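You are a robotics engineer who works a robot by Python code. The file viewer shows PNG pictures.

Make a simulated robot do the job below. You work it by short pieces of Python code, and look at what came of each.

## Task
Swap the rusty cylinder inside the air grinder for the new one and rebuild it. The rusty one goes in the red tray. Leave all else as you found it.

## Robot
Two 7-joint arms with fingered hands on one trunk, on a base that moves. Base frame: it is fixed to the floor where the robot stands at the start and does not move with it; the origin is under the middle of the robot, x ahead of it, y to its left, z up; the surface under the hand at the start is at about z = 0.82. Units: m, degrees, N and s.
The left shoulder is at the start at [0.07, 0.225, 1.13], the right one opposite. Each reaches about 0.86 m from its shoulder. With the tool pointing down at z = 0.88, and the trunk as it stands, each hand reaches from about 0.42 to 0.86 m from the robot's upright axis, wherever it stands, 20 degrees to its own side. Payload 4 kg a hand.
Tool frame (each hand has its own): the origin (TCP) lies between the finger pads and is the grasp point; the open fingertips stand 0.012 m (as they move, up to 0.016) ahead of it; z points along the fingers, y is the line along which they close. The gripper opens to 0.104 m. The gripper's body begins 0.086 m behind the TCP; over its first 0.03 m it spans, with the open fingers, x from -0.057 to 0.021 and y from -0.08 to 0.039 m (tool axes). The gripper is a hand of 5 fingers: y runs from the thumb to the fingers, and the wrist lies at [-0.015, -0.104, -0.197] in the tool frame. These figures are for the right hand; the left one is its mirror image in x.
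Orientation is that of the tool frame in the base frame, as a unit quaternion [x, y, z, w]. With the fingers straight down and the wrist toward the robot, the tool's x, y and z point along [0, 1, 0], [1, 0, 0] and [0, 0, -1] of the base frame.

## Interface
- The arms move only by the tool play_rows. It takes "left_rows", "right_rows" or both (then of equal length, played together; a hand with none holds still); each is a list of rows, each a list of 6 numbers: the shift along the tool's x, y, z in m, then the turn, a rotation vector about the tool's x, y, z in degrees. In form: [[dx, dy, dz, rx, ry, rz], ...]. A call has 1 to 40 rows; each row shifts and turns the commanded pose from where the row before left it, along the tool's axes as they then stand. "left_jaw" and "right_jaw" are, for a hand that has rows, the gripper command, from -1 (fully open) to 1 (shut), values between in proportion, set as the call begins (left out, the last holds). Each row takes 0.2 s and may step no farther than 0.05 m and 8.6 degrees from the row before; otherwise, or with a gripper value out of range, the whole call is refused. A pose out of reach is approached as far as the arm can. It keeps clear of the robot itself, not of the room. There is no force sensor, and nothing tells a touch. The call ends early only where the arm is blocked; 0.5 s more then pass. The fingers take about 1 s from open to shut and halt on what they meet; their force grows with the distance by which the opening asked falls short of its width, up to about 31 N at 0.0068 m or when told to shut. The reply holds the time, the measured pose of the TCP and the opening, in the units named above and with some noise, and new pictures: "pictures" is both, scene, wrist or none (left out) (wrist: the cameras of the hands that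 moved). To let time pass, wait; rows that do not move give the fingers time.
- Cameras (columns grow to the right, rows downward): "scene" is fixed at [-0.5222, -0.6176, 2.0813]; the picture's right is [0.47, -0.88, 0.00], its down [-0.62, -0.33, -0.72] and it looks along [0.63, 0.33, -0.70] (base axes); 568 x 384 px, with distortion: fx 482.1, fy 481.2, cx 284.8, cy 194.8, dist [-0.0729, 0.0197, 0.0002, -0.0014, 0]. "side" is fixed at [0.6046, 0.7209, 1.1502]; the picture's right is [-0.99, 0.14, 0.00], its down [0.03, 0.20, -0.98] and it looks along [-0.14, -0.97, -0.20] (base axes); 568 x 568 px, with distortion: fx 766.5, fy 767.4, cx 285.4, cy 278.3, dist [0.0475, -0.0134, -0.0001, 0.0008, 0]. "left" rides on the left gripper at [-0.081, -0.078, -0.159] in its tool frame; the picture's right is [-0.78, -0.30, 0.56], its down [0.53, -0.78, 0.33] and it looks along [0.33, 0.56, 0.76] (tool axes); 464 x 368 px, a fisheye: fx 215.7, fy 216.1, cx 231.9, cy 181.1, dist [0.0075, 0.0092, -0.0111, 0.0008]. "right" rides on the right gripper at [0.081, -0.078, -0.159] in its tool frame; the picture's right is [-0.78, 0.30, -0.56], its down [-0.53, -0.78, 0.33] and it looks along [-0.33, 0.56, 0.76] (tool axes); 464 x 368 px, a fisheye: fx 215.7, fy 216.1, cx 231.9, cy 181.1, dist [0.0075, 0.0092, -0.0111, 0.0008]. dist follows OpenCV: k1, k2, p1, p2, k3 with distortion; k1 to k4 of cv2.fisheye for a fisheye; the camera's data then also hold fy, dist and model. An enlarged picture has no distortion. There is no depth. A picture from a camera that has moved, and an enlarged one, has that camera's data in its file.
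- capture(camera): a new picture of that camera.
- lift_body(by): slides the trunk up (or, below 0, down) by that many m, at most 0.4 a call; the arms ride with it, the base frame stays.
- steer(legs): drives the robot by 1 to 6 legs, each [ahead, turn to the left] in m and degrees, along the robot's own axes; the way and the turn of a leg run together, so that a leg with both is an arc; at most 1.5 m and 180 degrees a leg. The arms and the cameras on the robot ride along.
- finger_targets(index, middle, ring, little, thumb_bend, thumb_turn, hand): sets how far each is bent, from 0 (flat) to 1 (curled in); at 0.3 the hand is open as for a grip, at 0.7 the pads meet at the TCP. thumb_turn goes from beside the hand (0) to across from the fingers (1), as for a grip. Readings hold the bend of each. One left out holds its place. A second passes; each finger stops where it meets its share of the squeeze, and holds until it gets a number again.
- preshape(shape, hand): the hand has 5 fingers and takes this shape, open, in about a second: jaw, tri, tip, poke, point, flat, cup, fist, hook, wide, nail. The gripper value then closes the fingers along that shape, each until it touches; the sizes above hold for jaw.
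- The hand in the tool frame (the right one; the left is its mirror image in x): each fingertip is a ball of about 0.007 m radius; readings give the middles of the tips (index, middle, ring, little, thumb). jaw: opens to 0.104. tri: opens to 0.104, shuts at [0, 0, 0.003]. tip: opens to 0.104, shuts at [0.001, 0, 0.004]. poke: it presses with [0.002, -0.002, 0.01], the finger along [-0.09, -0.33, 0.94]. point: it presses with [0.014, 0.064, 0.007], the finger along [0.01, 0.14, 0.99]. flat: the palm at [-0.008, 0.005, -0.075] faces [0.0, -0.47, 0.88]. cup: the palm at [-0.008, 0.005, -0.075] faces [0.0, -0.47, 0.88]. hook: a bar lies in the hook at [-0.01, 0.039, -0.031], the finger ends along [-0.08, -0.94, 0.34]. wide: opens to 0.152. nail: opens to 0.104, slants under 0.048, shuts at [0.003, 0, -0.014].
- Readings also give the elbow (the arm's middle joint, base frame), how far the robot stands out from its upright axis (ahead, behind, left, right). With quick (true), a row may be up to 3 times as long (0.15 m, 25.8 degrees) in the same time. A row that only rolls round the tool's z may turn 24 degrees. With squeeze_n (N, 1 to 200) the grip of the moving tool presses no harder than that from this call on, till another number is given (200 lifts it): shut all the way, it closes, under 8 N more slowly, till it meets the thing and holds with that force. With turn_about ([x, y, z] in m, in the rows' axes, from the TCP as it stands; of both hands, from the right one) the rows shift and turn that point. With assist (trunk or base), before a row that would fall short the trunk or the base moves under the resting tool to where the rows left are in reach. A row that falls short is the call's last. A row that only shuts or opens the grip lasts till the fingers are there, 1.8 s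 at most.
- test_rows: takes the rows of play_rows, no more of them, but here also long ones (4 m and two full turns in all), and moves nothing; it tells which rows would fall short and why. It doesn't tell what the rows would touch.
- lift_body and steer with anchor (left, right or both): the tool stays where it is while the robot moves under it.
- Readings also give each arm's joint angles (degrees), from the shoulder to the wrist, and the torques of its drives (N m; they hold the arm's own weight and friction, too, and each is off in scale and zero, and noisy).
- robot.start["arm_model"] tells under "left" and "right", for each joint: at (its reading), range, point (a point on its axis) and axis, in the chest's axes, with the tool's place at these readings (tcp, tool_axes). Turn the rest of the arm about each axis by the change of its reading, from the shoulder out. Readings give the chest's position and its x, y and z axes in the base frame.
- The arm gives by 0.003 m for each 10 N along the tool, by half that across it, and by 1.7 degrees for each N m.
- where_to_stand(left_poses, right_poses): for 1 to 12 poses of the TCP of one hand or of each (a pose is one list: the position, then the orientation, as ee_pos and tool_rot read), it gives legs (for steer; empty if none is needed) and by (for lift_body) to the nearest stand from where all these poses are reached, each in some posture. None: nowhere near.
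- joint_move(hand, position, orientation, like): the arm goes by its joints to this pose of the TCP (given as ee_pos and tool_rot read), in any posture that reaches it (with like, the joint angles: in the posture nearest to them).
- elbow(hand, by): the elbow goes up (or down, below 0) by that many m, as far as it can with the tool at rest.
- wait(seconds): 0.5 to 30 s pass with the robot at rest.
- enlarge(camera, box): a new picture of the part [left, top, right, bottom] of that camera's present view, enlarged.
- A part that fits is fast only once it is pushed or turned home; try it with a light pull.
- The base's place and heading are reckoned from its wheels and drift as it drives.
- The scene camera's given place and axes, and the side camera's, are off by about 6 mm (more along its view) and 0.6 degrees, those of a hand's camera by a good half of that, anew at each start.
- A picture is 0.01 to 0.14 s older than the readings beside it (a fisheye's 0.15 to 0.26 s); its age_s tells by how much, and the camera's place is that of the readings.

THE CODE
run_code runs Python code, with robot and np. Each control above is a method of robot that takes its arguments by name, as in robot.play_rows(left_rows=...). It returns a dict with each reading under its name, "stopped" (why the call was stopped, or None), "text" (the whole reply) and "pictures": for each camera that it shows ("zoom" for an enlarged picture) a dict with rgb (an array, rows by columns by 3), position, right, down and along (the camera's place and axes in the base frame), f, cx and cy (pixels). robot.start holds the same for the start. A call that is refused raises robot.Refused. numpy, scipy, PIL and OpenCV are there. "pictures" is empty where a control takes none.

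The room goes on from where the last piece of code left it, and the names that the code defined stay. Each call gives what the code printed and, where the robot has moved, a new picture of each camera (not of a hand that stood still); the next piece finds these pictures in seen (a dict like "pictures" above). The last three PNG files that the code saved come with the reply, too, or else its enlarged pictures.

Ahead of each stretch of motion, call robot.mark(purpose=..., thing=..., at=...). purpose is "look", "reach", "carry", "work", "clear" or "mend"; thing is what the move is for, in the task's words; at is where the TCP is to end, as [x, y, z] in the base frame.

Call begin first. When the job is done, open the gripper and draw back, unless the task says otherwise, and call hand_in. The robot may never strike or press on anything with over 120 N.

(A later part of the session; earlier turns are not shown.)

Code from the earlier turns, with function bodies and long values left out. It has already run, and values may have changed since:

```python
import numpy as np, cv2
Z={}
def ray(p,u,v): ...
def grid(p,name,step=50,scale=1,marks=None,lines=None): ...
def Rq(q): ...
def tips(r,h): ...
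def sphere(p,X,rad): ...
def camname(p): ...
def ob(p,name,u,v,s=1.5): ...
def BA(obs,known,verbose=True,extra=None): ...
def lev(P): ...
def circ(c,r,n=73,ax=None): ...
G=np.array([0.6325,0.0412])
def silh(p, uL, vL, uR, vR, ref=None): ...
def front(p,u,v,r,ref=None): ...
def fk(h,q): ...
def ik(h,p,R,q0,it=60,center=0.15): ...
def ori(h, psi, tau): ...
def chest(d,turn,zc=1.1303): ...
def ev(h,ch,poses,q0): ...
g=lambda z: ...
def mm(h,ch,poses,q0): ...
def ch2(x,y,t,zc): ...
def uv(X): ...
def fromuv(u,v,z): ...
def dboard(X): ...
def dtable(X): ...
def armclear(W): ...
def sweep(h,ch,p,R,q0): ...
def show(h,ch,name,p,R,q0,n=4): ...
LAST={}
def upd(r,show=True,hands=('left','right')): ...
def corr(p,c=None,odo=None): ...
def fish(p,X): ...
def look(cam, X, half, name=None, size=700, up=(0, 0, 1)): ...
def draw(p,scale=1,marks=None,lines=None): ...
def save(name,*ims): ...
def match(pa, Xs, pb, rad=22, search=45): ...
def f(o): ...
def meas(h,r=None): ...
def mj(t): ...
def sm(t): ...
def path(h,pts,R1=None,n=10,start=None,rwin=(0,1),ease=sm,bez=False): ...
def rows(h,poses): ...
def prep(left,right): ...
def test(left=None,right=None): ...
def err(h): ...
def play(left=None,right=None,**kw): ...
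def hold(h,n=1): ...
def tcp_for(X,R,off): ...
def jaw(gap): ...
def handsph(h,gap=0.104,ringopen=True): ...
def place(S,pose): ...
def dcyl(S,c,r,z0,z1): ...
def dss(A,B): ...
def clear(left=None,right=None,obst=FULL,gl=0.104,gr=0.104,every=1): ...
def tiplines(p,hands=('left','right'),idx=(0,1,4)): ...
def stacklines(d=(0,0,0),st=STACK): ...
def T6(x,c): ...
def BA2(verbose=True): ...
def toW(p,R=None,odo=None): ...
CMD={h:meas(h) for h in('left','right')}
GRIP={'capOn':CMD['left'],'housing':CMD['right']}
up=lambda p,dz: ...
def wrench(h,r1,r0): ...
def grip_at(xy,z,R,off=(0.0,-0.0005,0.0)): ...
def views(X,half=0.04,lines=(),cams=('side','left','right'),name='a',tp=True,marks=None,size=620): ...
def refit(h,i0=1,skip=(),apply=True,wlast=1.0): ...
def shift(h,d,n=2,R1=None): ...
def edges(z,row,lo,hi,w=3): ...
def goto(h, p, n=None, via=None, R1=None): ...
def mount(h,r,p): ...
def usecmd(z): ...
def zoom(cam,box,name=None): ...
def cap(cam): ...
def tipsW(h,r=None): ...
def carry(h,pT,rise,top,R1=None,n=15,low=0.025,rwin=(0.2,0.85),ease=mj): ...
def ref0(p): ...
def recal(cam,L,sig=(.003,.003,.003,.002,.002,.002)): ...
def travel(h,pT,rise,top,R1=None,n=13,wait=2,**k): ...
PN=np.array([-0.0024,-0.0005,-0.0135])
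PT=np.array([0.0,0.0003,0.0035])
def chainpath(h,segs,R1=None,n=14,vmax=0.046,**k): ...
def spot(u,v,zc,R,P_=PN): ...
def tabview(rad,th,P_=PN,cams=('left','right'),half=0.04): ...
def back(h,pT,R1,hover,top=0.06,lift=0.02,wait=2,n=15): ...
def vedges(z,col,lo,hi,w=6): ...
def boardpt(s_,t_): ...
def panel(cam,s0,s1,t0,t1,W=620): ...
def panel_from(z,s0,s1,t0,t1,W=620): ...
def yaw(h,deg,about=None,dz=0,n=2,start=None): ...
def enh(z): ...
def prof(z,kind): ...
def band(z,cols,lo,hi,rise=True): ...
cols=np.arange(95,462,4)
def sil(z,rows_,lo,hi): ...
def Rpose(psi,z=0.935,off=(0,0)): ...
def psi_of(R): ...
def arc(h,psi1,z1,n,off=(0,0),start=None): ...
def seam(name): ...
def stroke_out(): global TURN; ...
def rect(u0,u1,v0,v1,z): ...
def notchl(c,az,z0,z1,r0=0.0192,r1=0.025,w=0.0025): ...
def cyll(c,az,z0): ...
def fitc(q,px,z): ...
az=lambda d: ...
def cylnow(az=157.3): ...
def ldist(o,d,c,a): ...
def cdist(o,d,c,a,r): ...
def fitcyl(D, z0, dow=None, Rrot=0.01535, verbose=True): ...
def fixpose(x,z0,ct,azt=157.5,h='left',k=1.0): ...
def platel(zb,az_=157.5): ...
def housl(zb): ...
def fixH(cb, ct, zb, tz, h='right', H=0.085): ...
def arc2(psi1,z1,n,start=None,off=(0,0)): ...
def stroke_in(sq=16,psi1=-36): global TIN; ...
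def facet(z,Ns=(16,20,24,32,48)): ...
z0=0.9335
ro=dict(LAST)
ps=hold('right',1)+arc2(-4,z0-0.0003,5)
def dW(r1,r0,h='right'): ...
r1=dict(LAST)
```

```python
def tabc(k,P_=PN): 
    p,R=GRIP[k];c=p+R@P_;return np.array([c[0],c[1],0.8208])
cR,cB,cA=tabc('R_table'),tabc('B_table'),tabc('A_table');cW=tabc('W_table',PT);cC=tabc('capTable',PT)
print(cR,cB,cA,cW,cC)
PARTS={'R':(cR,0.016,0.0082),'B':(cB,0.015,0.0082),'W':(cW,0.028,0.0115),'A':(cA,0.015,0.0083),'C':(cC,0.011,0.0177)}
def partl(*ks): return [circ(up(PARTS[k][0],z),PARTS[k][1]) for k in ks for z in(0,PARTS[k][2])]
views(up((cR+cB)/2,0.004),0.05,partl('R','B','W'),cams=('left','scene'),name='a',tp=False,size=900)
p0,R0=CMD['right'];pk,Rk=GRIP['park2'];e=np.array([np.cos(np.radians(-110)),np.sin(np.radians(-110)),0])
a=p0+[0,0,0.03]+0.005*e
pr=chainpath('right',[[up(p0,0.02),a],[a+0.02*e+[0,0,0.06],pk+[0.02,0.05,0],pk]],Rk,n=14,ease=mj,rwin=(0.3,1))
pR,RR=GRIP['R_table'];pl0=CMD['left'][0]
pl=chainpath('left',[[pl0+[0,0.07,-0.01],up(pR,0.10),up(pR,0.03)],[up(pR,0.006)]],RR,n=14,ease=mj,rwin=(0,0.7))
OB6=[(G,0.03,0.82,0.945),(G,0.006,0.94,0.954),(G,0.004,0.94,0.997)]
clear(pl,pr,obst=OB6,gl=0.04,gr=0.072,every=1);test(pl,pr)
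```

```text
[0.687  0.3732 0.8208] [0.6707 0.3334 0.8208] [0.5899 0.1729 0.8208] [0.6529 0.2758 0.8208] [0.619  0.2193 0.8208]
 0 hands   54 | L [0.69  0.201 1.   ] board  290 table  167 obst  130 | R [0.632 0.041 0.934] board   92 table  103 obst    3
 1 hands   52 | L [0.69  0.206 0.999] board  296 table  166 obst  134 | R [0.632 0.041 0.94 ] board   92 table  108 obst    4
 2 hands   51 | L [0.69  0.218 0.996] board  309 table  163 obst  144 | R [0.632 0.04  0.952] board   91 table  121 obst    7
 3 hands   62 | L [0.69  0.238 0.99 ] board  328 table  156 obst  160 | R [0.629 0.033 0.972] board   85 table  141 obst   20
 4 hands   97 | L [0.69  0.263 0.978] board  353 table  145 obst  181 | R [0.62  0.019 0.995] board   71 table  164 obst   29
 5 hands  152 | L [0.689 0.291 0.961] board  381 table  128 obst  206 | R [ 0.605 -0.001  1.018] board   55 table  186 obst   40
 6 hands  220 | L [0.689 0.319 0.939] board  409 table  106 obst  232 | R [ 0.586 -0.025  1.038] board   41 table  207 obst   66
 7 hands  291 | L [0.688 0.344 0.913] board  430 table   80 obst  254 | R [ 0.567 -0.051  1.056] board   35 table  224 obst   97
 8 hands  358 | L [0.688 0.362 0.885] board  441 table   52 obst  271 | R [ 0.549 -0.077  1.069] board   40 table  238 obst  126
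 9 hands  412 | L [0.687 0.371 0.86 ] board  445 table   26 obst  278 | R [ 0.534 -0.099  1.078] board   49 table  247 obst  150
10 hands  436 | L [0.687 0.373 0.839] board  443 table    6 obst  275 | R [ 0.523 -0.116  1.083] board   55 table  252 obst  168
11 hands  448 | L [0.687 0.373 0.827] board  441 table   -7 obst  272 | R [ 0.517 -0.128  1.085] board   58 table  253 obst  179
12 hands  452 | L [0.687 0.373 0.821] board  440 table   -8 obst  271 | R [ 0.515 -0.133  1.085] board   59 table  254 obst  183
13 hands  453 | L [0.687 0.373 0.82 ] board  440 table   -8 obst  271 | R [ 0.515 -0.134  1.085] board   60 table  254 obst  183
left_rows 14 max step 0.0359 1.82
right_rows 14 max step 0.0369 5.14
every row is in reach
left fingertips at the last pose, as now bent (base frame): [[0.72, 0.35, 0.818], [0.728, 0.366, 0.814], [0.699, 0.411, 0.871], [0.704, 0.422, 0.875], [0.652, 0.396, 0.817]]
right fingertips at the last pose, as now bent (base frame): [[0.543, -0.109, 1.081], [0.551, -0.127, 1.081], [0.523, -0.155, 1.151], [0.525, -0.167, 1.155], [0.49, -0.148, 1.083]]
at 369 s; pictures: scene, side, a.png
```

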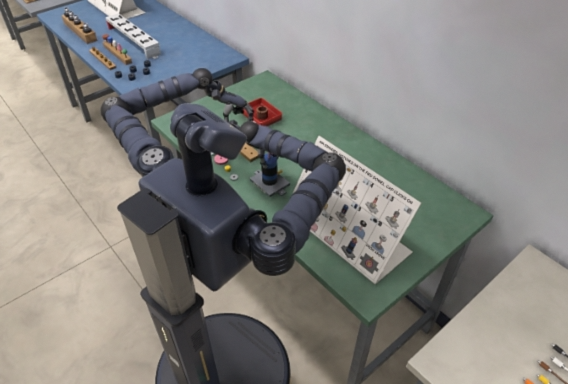

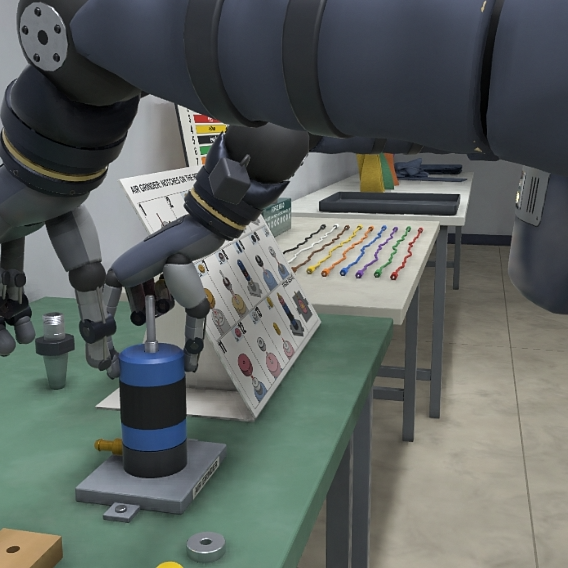

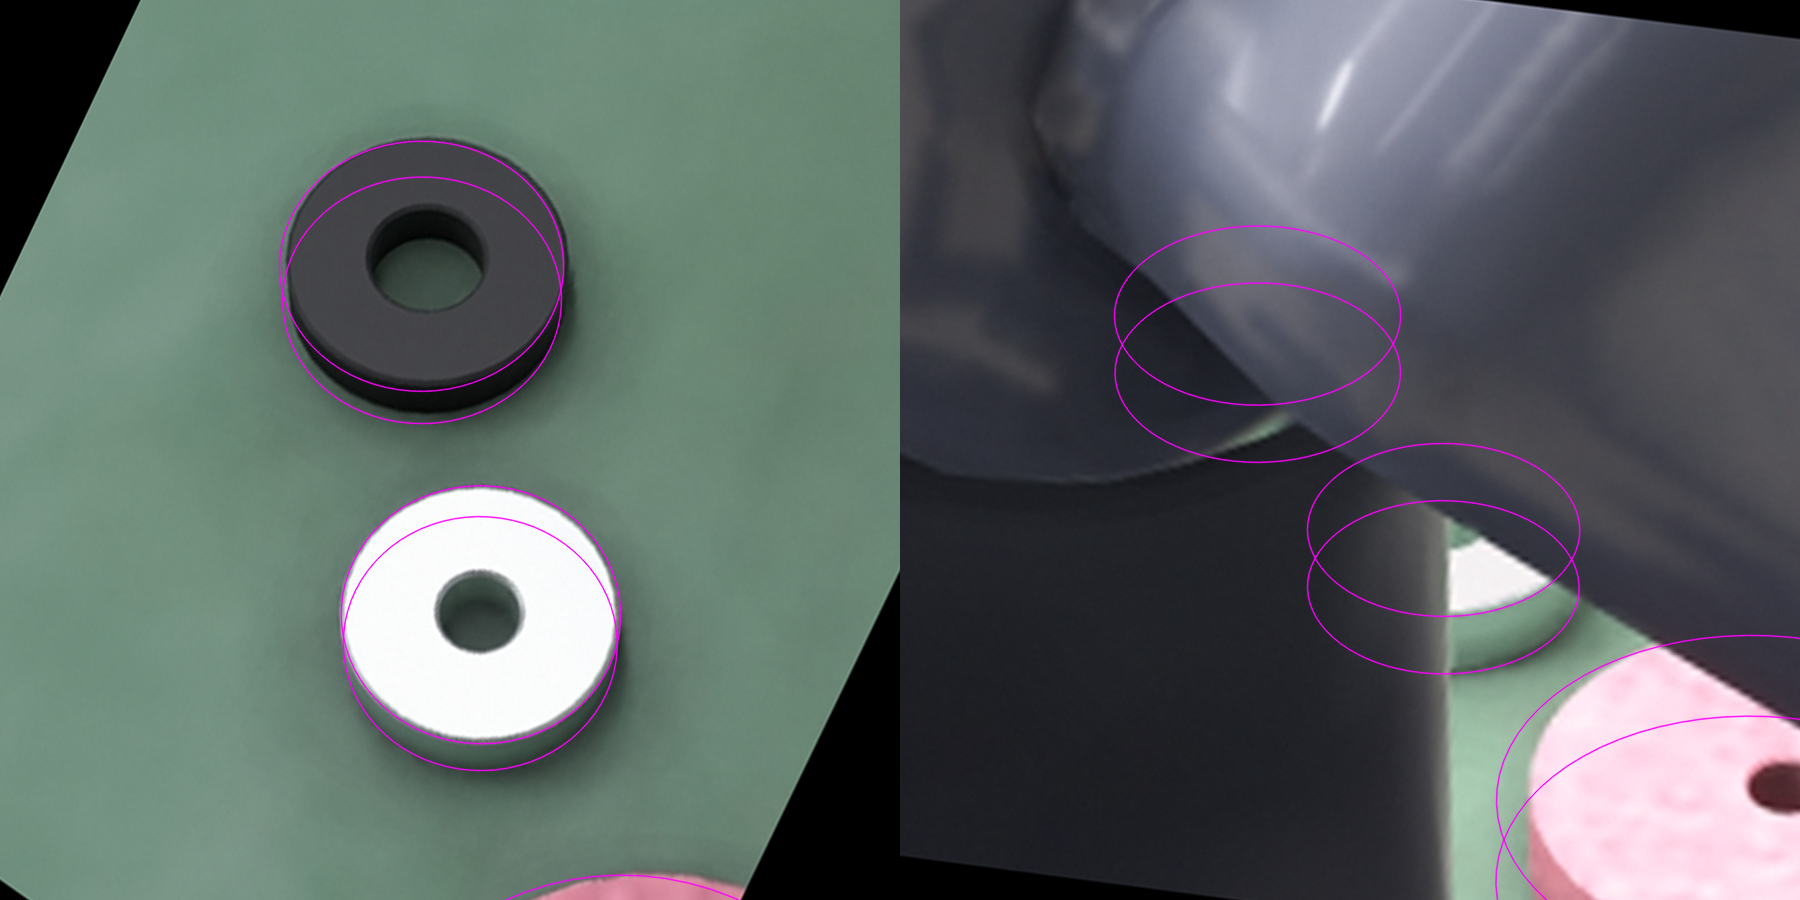

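```python
robot.mark(purpose='clear',thing='grinder housing',at=[float(v) for v in pk])
play(None,hold('right',1),right_jaw=jaw(0.074));seam('m6');print(facet(Z['m6'],(24,)))
pRt=pR+[0.0006,0.0003,-0.0005]
robot.mark(purpose='reach',thing='black ring',at=[float(v) for v in pRt])
upd(robot.preshape(shape='nail',hand='left'),False)
pl=chainpath('left',[[pl0+[0,0.07,-0.01],up(pRt,0.10),up(pRt,0.03)],[pRt]],RR,n=15,ease=mj,rwin=(0,0.7))
play(pl,pr,left_jaw=jaw(0.040))
views(up(cR,0.004),0.04,partl('R'),cams=('left','right'),name='a',size=800)
views(g(0.92),0.08,[],cams=('scene','right'),name='b',tp=False)
```

```text
right at [0.6328 0.0398 0.932 ] err [ 0.6 -1.4 -1.1] [ 0.15 -0.02 -0.01] gap 0.0726 
   q [90.9, -10.1, -93.8, 85.3, -125.4, 90.1, -83.1] elbow [0.4654, -0.2482, 1.1508] 
   tq [14.84, -0.84, 7.39, -0.94, -0.7, 0.13, -0.13] 
   tips [[0.009, 0.0437, 0.0036], [-0.0076, 0.0446, 0.004], [-0.0248, -0.0072, -0.0577], [-0.036, -0.0081, -0.0642], [0.0002, -0.0459, 0.003]]
t 370.0 chest z 1.1471
["right joints allow a turn about the tool's z of: [30.0, -70.0]"]
rise mm -0.01 tilt px -0.14
{24: (0.096, 6.23)}
left at [0.69   0.3747 0.8153] err [2.  1.4 1.5] [-0.08 -0.16 -0.47] gap 0.04 
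   q [80.3, 88.9, -105.7, 86.2, 124.7, -35.2, -36.7] elbow [0.3426, 0.5042, 1.1392] 
   tq [11.51, 1.64, 4.79, -1.96, 0.35, 0.58, 0.13] 
   tips [[-0.0013, 0.0278, -0.0136], [0.0093, -0.0034, -0.0472], [0.0246, -0.0068, -0.0559], [0.036, -0.0085, -0.0615], [-0.0015, -0.0282, -0.0153]]
right at [ 0.5145 -0.1352  1.0853] err [-0.3 -1.5  0.1] [0.25 0.04 0.11] gap 0.0725 
   q [101.0, 33.5, -73.4, 125.9, -101.2, 84.3, -119.6] elbow [0.3686, -0.4738, 1.2061] 
   tq [12.07, -0.6, 7.03, -2.77, -0.58, -0.34, -0.03] 
   tips [[0.009, 0.0437, 0.0036], [-0.0084, 0.0441, 0.0041], [-0.0245, -0.0075, -0.0548], [-0.0375, -0.0082, -0.0622], [0.0002, -0.0459, 0.003]]
t 374.2 chest z 1.1489
["left joints allow a turn about the tool's z of: [130.0, -10.0]", "right joints allow a turn about the tool's z of: [340.0, -40.0]"]
at 374 s; pictures: scene, right, left, side, a.png, b.png
```

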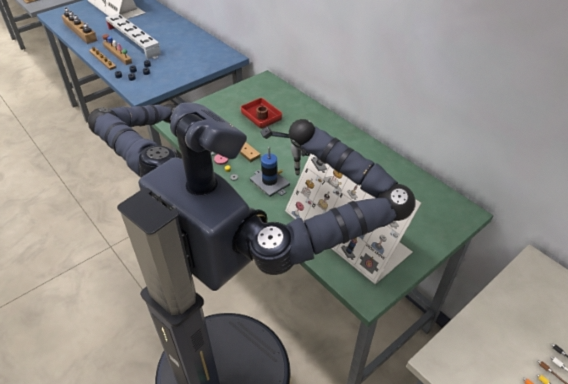

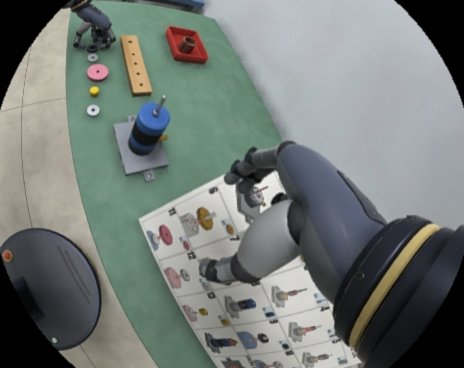

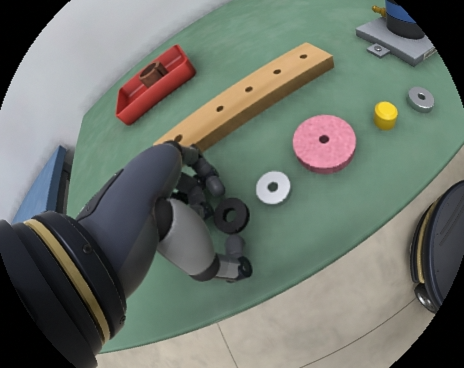

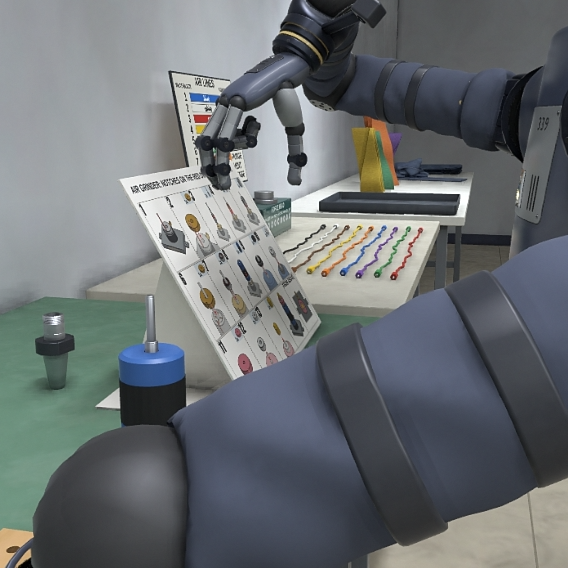

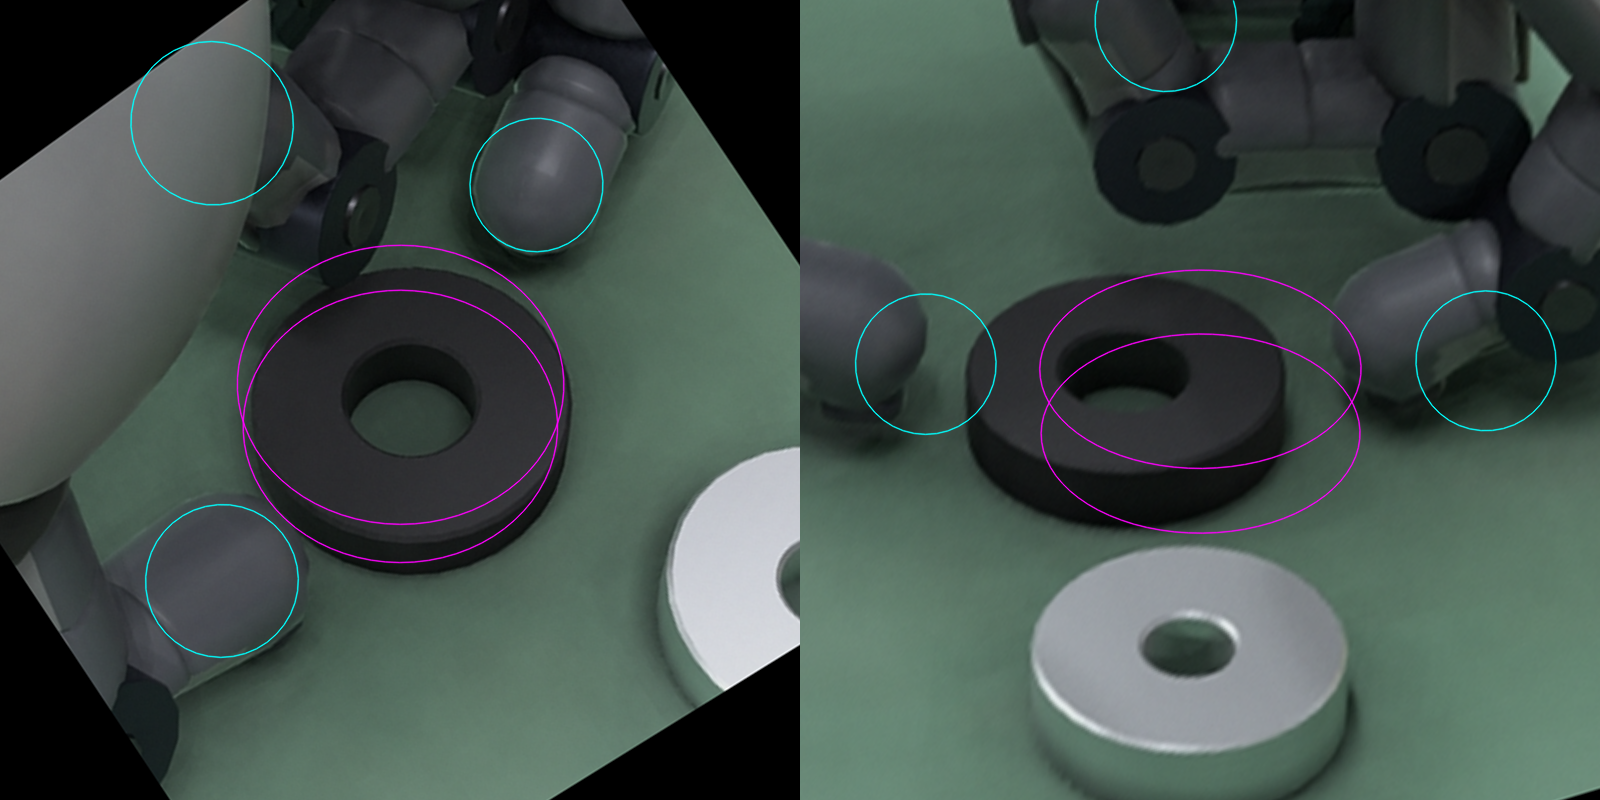

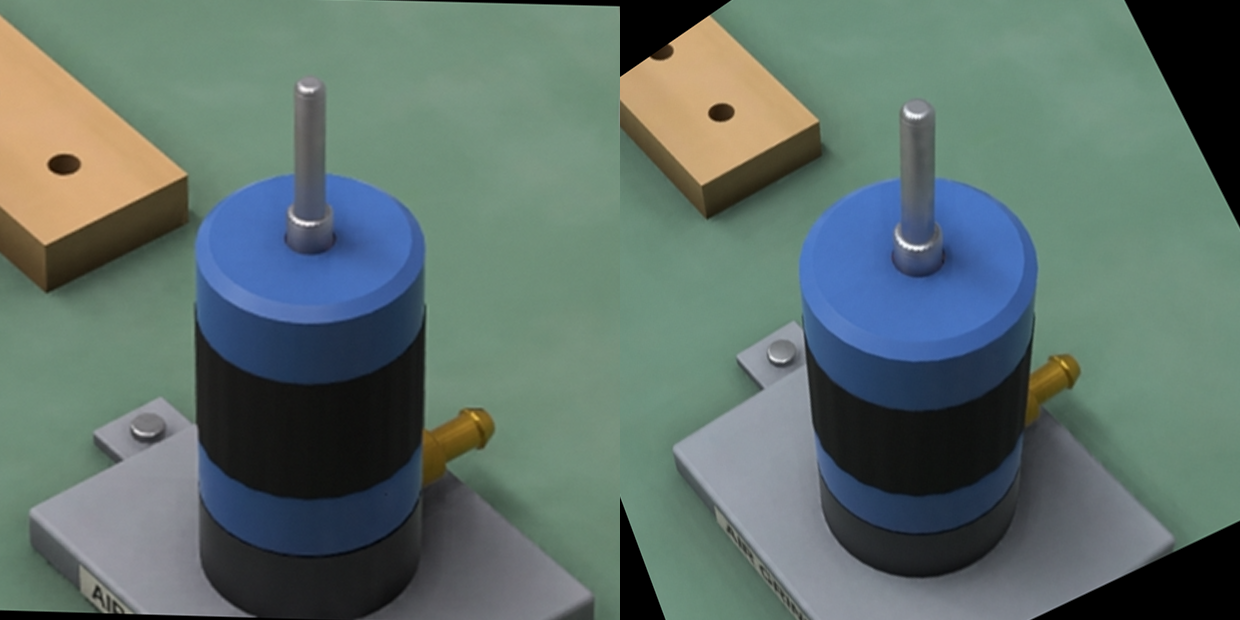

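```python
play(left=shift('left',[-0.0011,-0.0021,0],1))
play(left=hold('left',1),left_jaw=1,squeeze_n=12)
GRIP['R_pick']=CMD['left']
views(up(cR,0.004),0.04,partl('R'),cams=('left','right'),name='a',size=800)
```

```text
left at [0.6884 0.3726 0.8145] err [1.5 1.4 0.7] [-0.08 -0.16 -0.47] gap 0.04 
   q [80.2, 89.2, -105.7, 87.0, 124.1, -34.8, -36.0] elbow [0.3398, 0.5038, 1.1398] 
   tq [11.57, 2.78, 4.88, -1.47, 0.17, 0.55, 0.21] 
   tips [[-0.0013, 0.0278, -0.0136], [0.0093, -0.0034, -0.0472], [0.0246, -0.0068, -0.0559], [0.036, -0.0085, -0.0615], [-0.0015, -0.0282, -0.0153]]
t 374.7 chest z 1.1489
["left joints allow a turn about the tool's z of: [130.0, -10.0]"]
left at [0.6868 0.3726 0.8155] err [-0.1  1.4  1.7] [-0.08 -0.16 -0.47] gap 0.025 
   q [80.3, 89.2, -105.7, 87.0, 124.0, -34.9, -36.0] elbow [0.3398, 0.5038, 1.1398] 
   tq [11.99, 2.54, 4.67, -1.5, 0.09, 0.4, 0.2] 
   tips [[-0.0028, 0.0197, -0.0135], [0.0077, -0.0034, -0.0534], [0.025, -0.0073, -0.0612], [0.0363, -0.0068, -0.0675], [-0.0019, -0.0231, -0.0149]]
t 376.2 chest z 1.1489
["left joints allow a turn about the tool's z of: [130.0, -10.0]"]
at 376 s; pictures: scene, left, side, a.png
```

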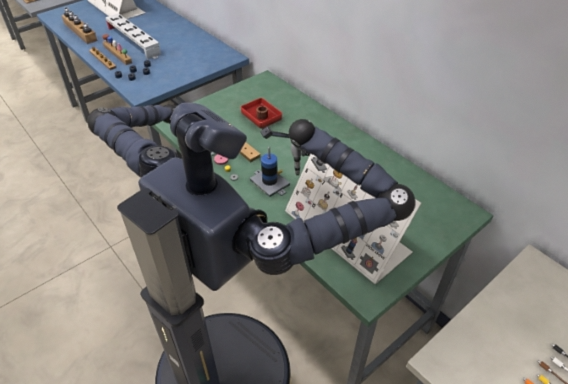

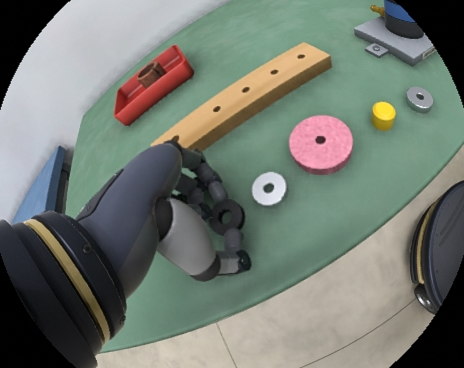

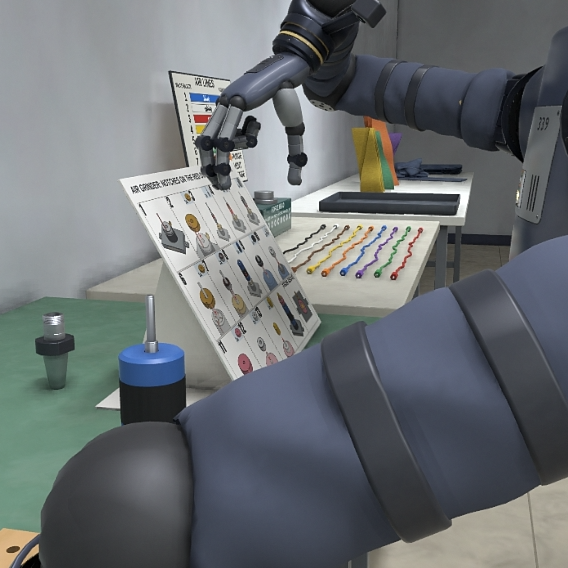

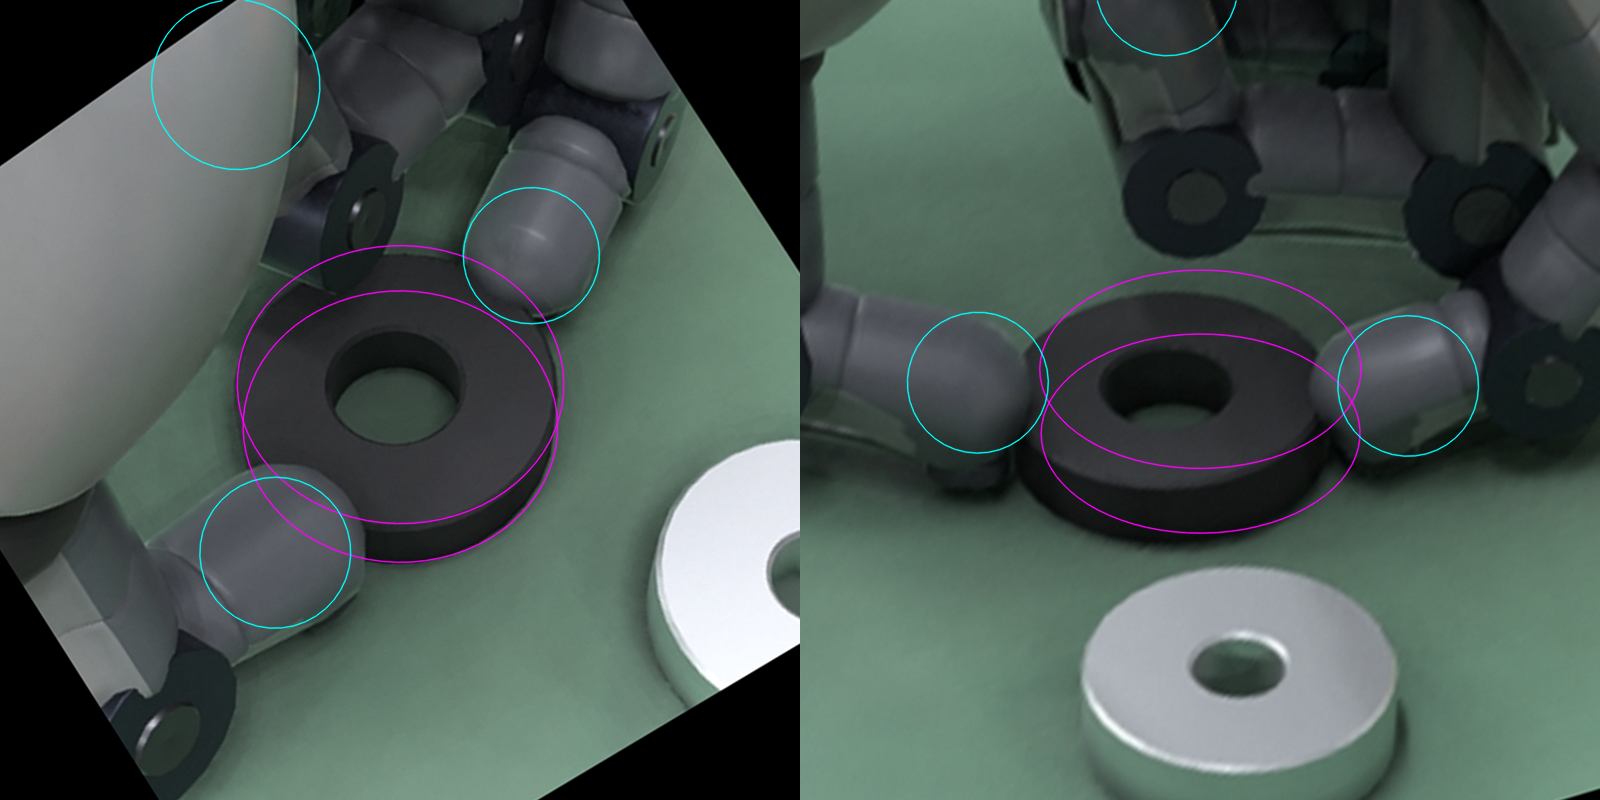

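```python
def tospindle(hv,R1,rise=0.025,n=19,vmax=0.04,top=0.035):
    p0=CMD['left'][0]
    return chainpath('left',[[up(p0,rise)],[[p0[0],p0[1],hv[2]+0.015],up(hv,top+0.01),hv]],R1,n=n,vmax=vmax,ease=mj,rwin=(0.2,0.8))
pRo,RNo=GRIP['R_on']
hv=np.array([pRo[0]-0.0003,pRo[1]-0.0002,0.9935])
ps=tospindle(hv,RNo);print(np.round([p for p,R in ps],4)[[0,1,2,3,4,5,-8,-7,-6,-5,-4,-3,-2,-1]])
t=robot.test_rows(**prep(ps,None))['text'];assert t.startswith('every row'),t
robot.mark(purpose='carry',thing='black ring',at=[float(v) for v in pRo])
play(left=ps)
def discl(zb,r,th,rh=None): return [circ(g(zb),r),circ(g(zb+th),r)]+([(circ(g(zb+th),rh),(0,255,0))] if rh else [])
def onview(zb,r,th,rh=None,half=0.03,dz=0):
    L=discl(zb,r,th,rh)
    views(g(zb+dz),half,L,cams=('side','scene'),name='a',tp=False,size=900);views(g(zb+dz),half,L,cams=('left','right'),name='b',tp=False,size=700)
onview(1.000,0.016,0.0082,0.007)
```

```text
[[0.6869 0.3712 0.8142]
 [0.6869 0.3712 0.8167]
 [0.6869 0.3712 0.823 ]
 [0.6869 0.3712 0.834 ]
 [0.6869 0.3707 0.8502]
 [0.6862 0.3668 0.8714]
 [0.6447 0.1159 1.0118]
 [0.6403 0.0897 1.0121]
 [0.6368 0.0686 1.0103]
 [0.6343 0.053  1.0065]
 [0.6327 0.0435 1.0014]
 [0.6321 0.0399 0.9964]
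 [0.632  0.0394 0.9939]
 [0.632  0.0394 0.9935]]
left at [0.6328 0.0412 0.9935] err [ 0.8  1.8 -0. ] [ 0.1  -0.23 -0.21] gap 0.0255 
   q [97.6, 64.8, -91.9, 121.2, 82.8, -56.3, 36.9] elbow [0.4619, 0.4328, 1.1703] 
   tq [17.61, -2.9, 4.83, -2.53, -0.47, 0.76, 0.13] 
   tips [[-0.0028, 0.0197, -0.0135], [0.0085, -0.0026, -0.0574], [0.0247, -0.0052, -0.0637], [0.0367, -0.0051, -0.0702], [-0.0034, -0.0211, -0.0147]]
t 380.9 chest z 1.1486
["left joints allow a turn about the tool's z of: [190.0, -160.0]"]
at 381 s; pictures: scene, left, side, a.png, b.png
```

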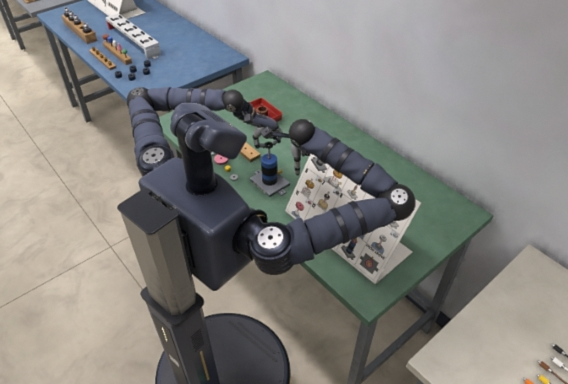

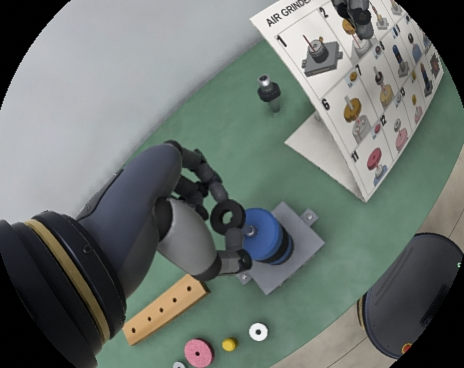

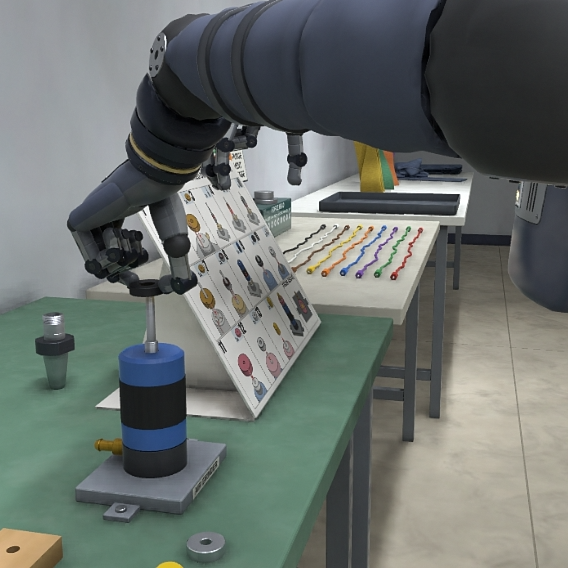

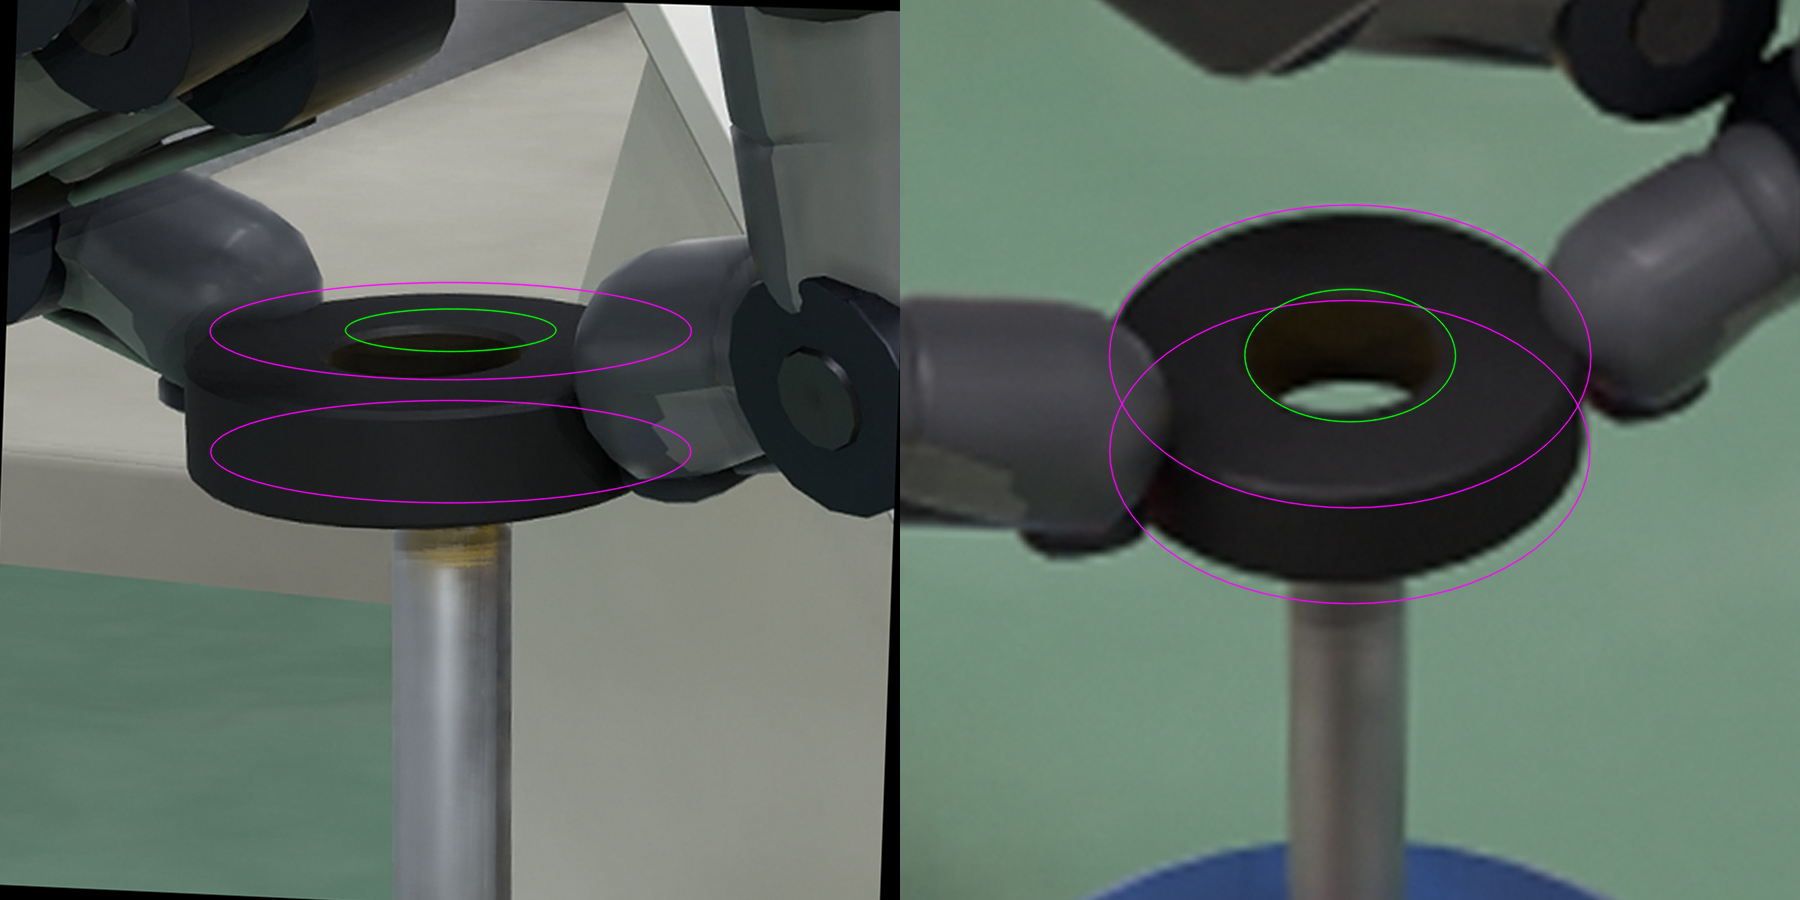

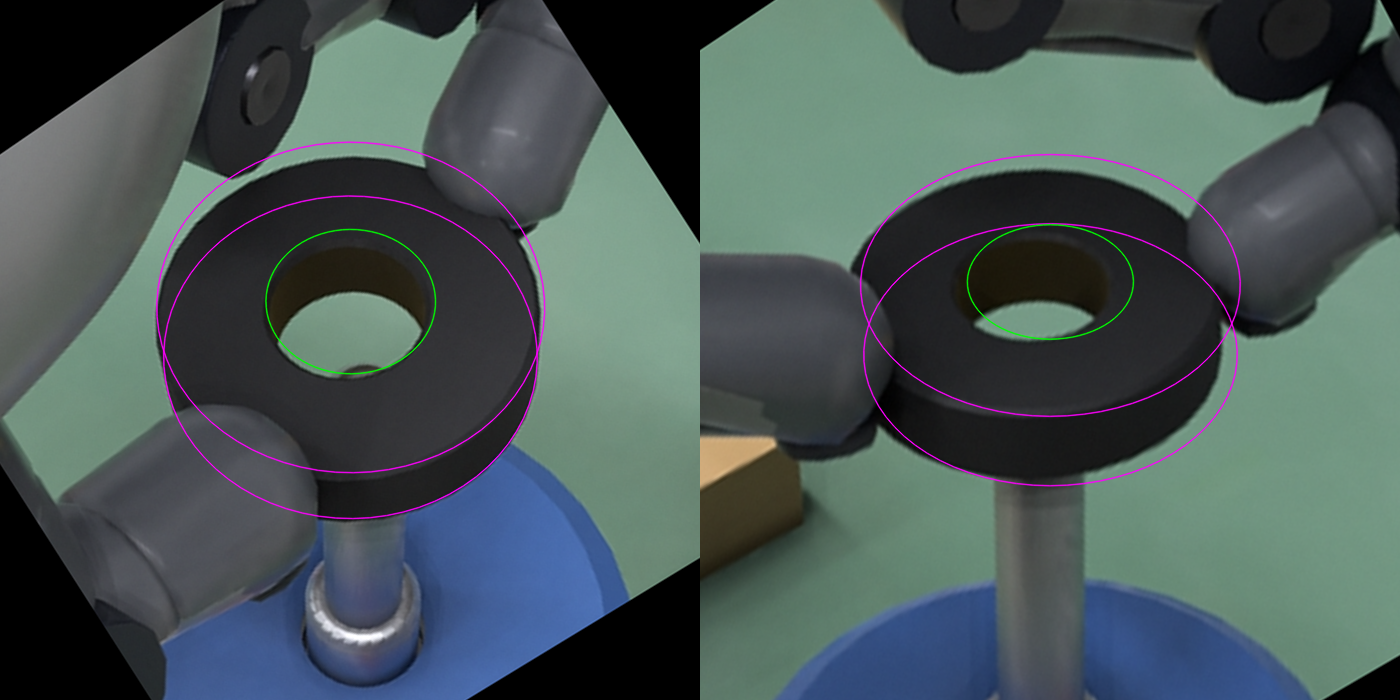

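```python
def slide(dxy,dz,n=9,first=0.0008):
    p0,R0=CMD['left'];a=p0+[dxy[0]/1e3,dxy[1]/1e3,-first]
    ps=[(a,R0)];return ps+path('left',[np.array([a[0],a[1],p0[2]+dz])],n=n,start=ps[-1],ease=mj)
r0=dict(LAST)
play(left=slide((-1.7,-1.4),-0.054,10));print(wrench('left',LAST,r0))
onview(0.9445,0.016,0.0082,0.007,dz=0.005)
```

```text
left at [0.6305 0.0391 0.9405] err [0.2 1.1 1. ] [-0.05 -0.17 -0.21] gap 0.0255 
   q [93.4, 64.9, -97.2, 122.0, 74.9, -49.8, 39.7] elbow [0.462, 0.4321, 1.1536] 
   tq [18.1, -2.7, 4.71, -1.55, -0.36, 0.54, 0.19] 
   tips [[-0.0028, 0.0197, -0.0135], [0.0082, -0.0019, -0.057], [0.0247, -0.0052, -0.0637], [0.0367, -0.0051, -0.0702], [-0.0021, -0.0219, -0.0139]]
t 383.4 chest z 1.1465
["left joints allow a turn about the tool's z of: [200.0, -140.0]"]
(array([-4. ,  1. ,  1.3]), array([ 0.11, -0.53,  0.42]))
at 383 s; pictures: scene, left, side, a.png, b.png
```

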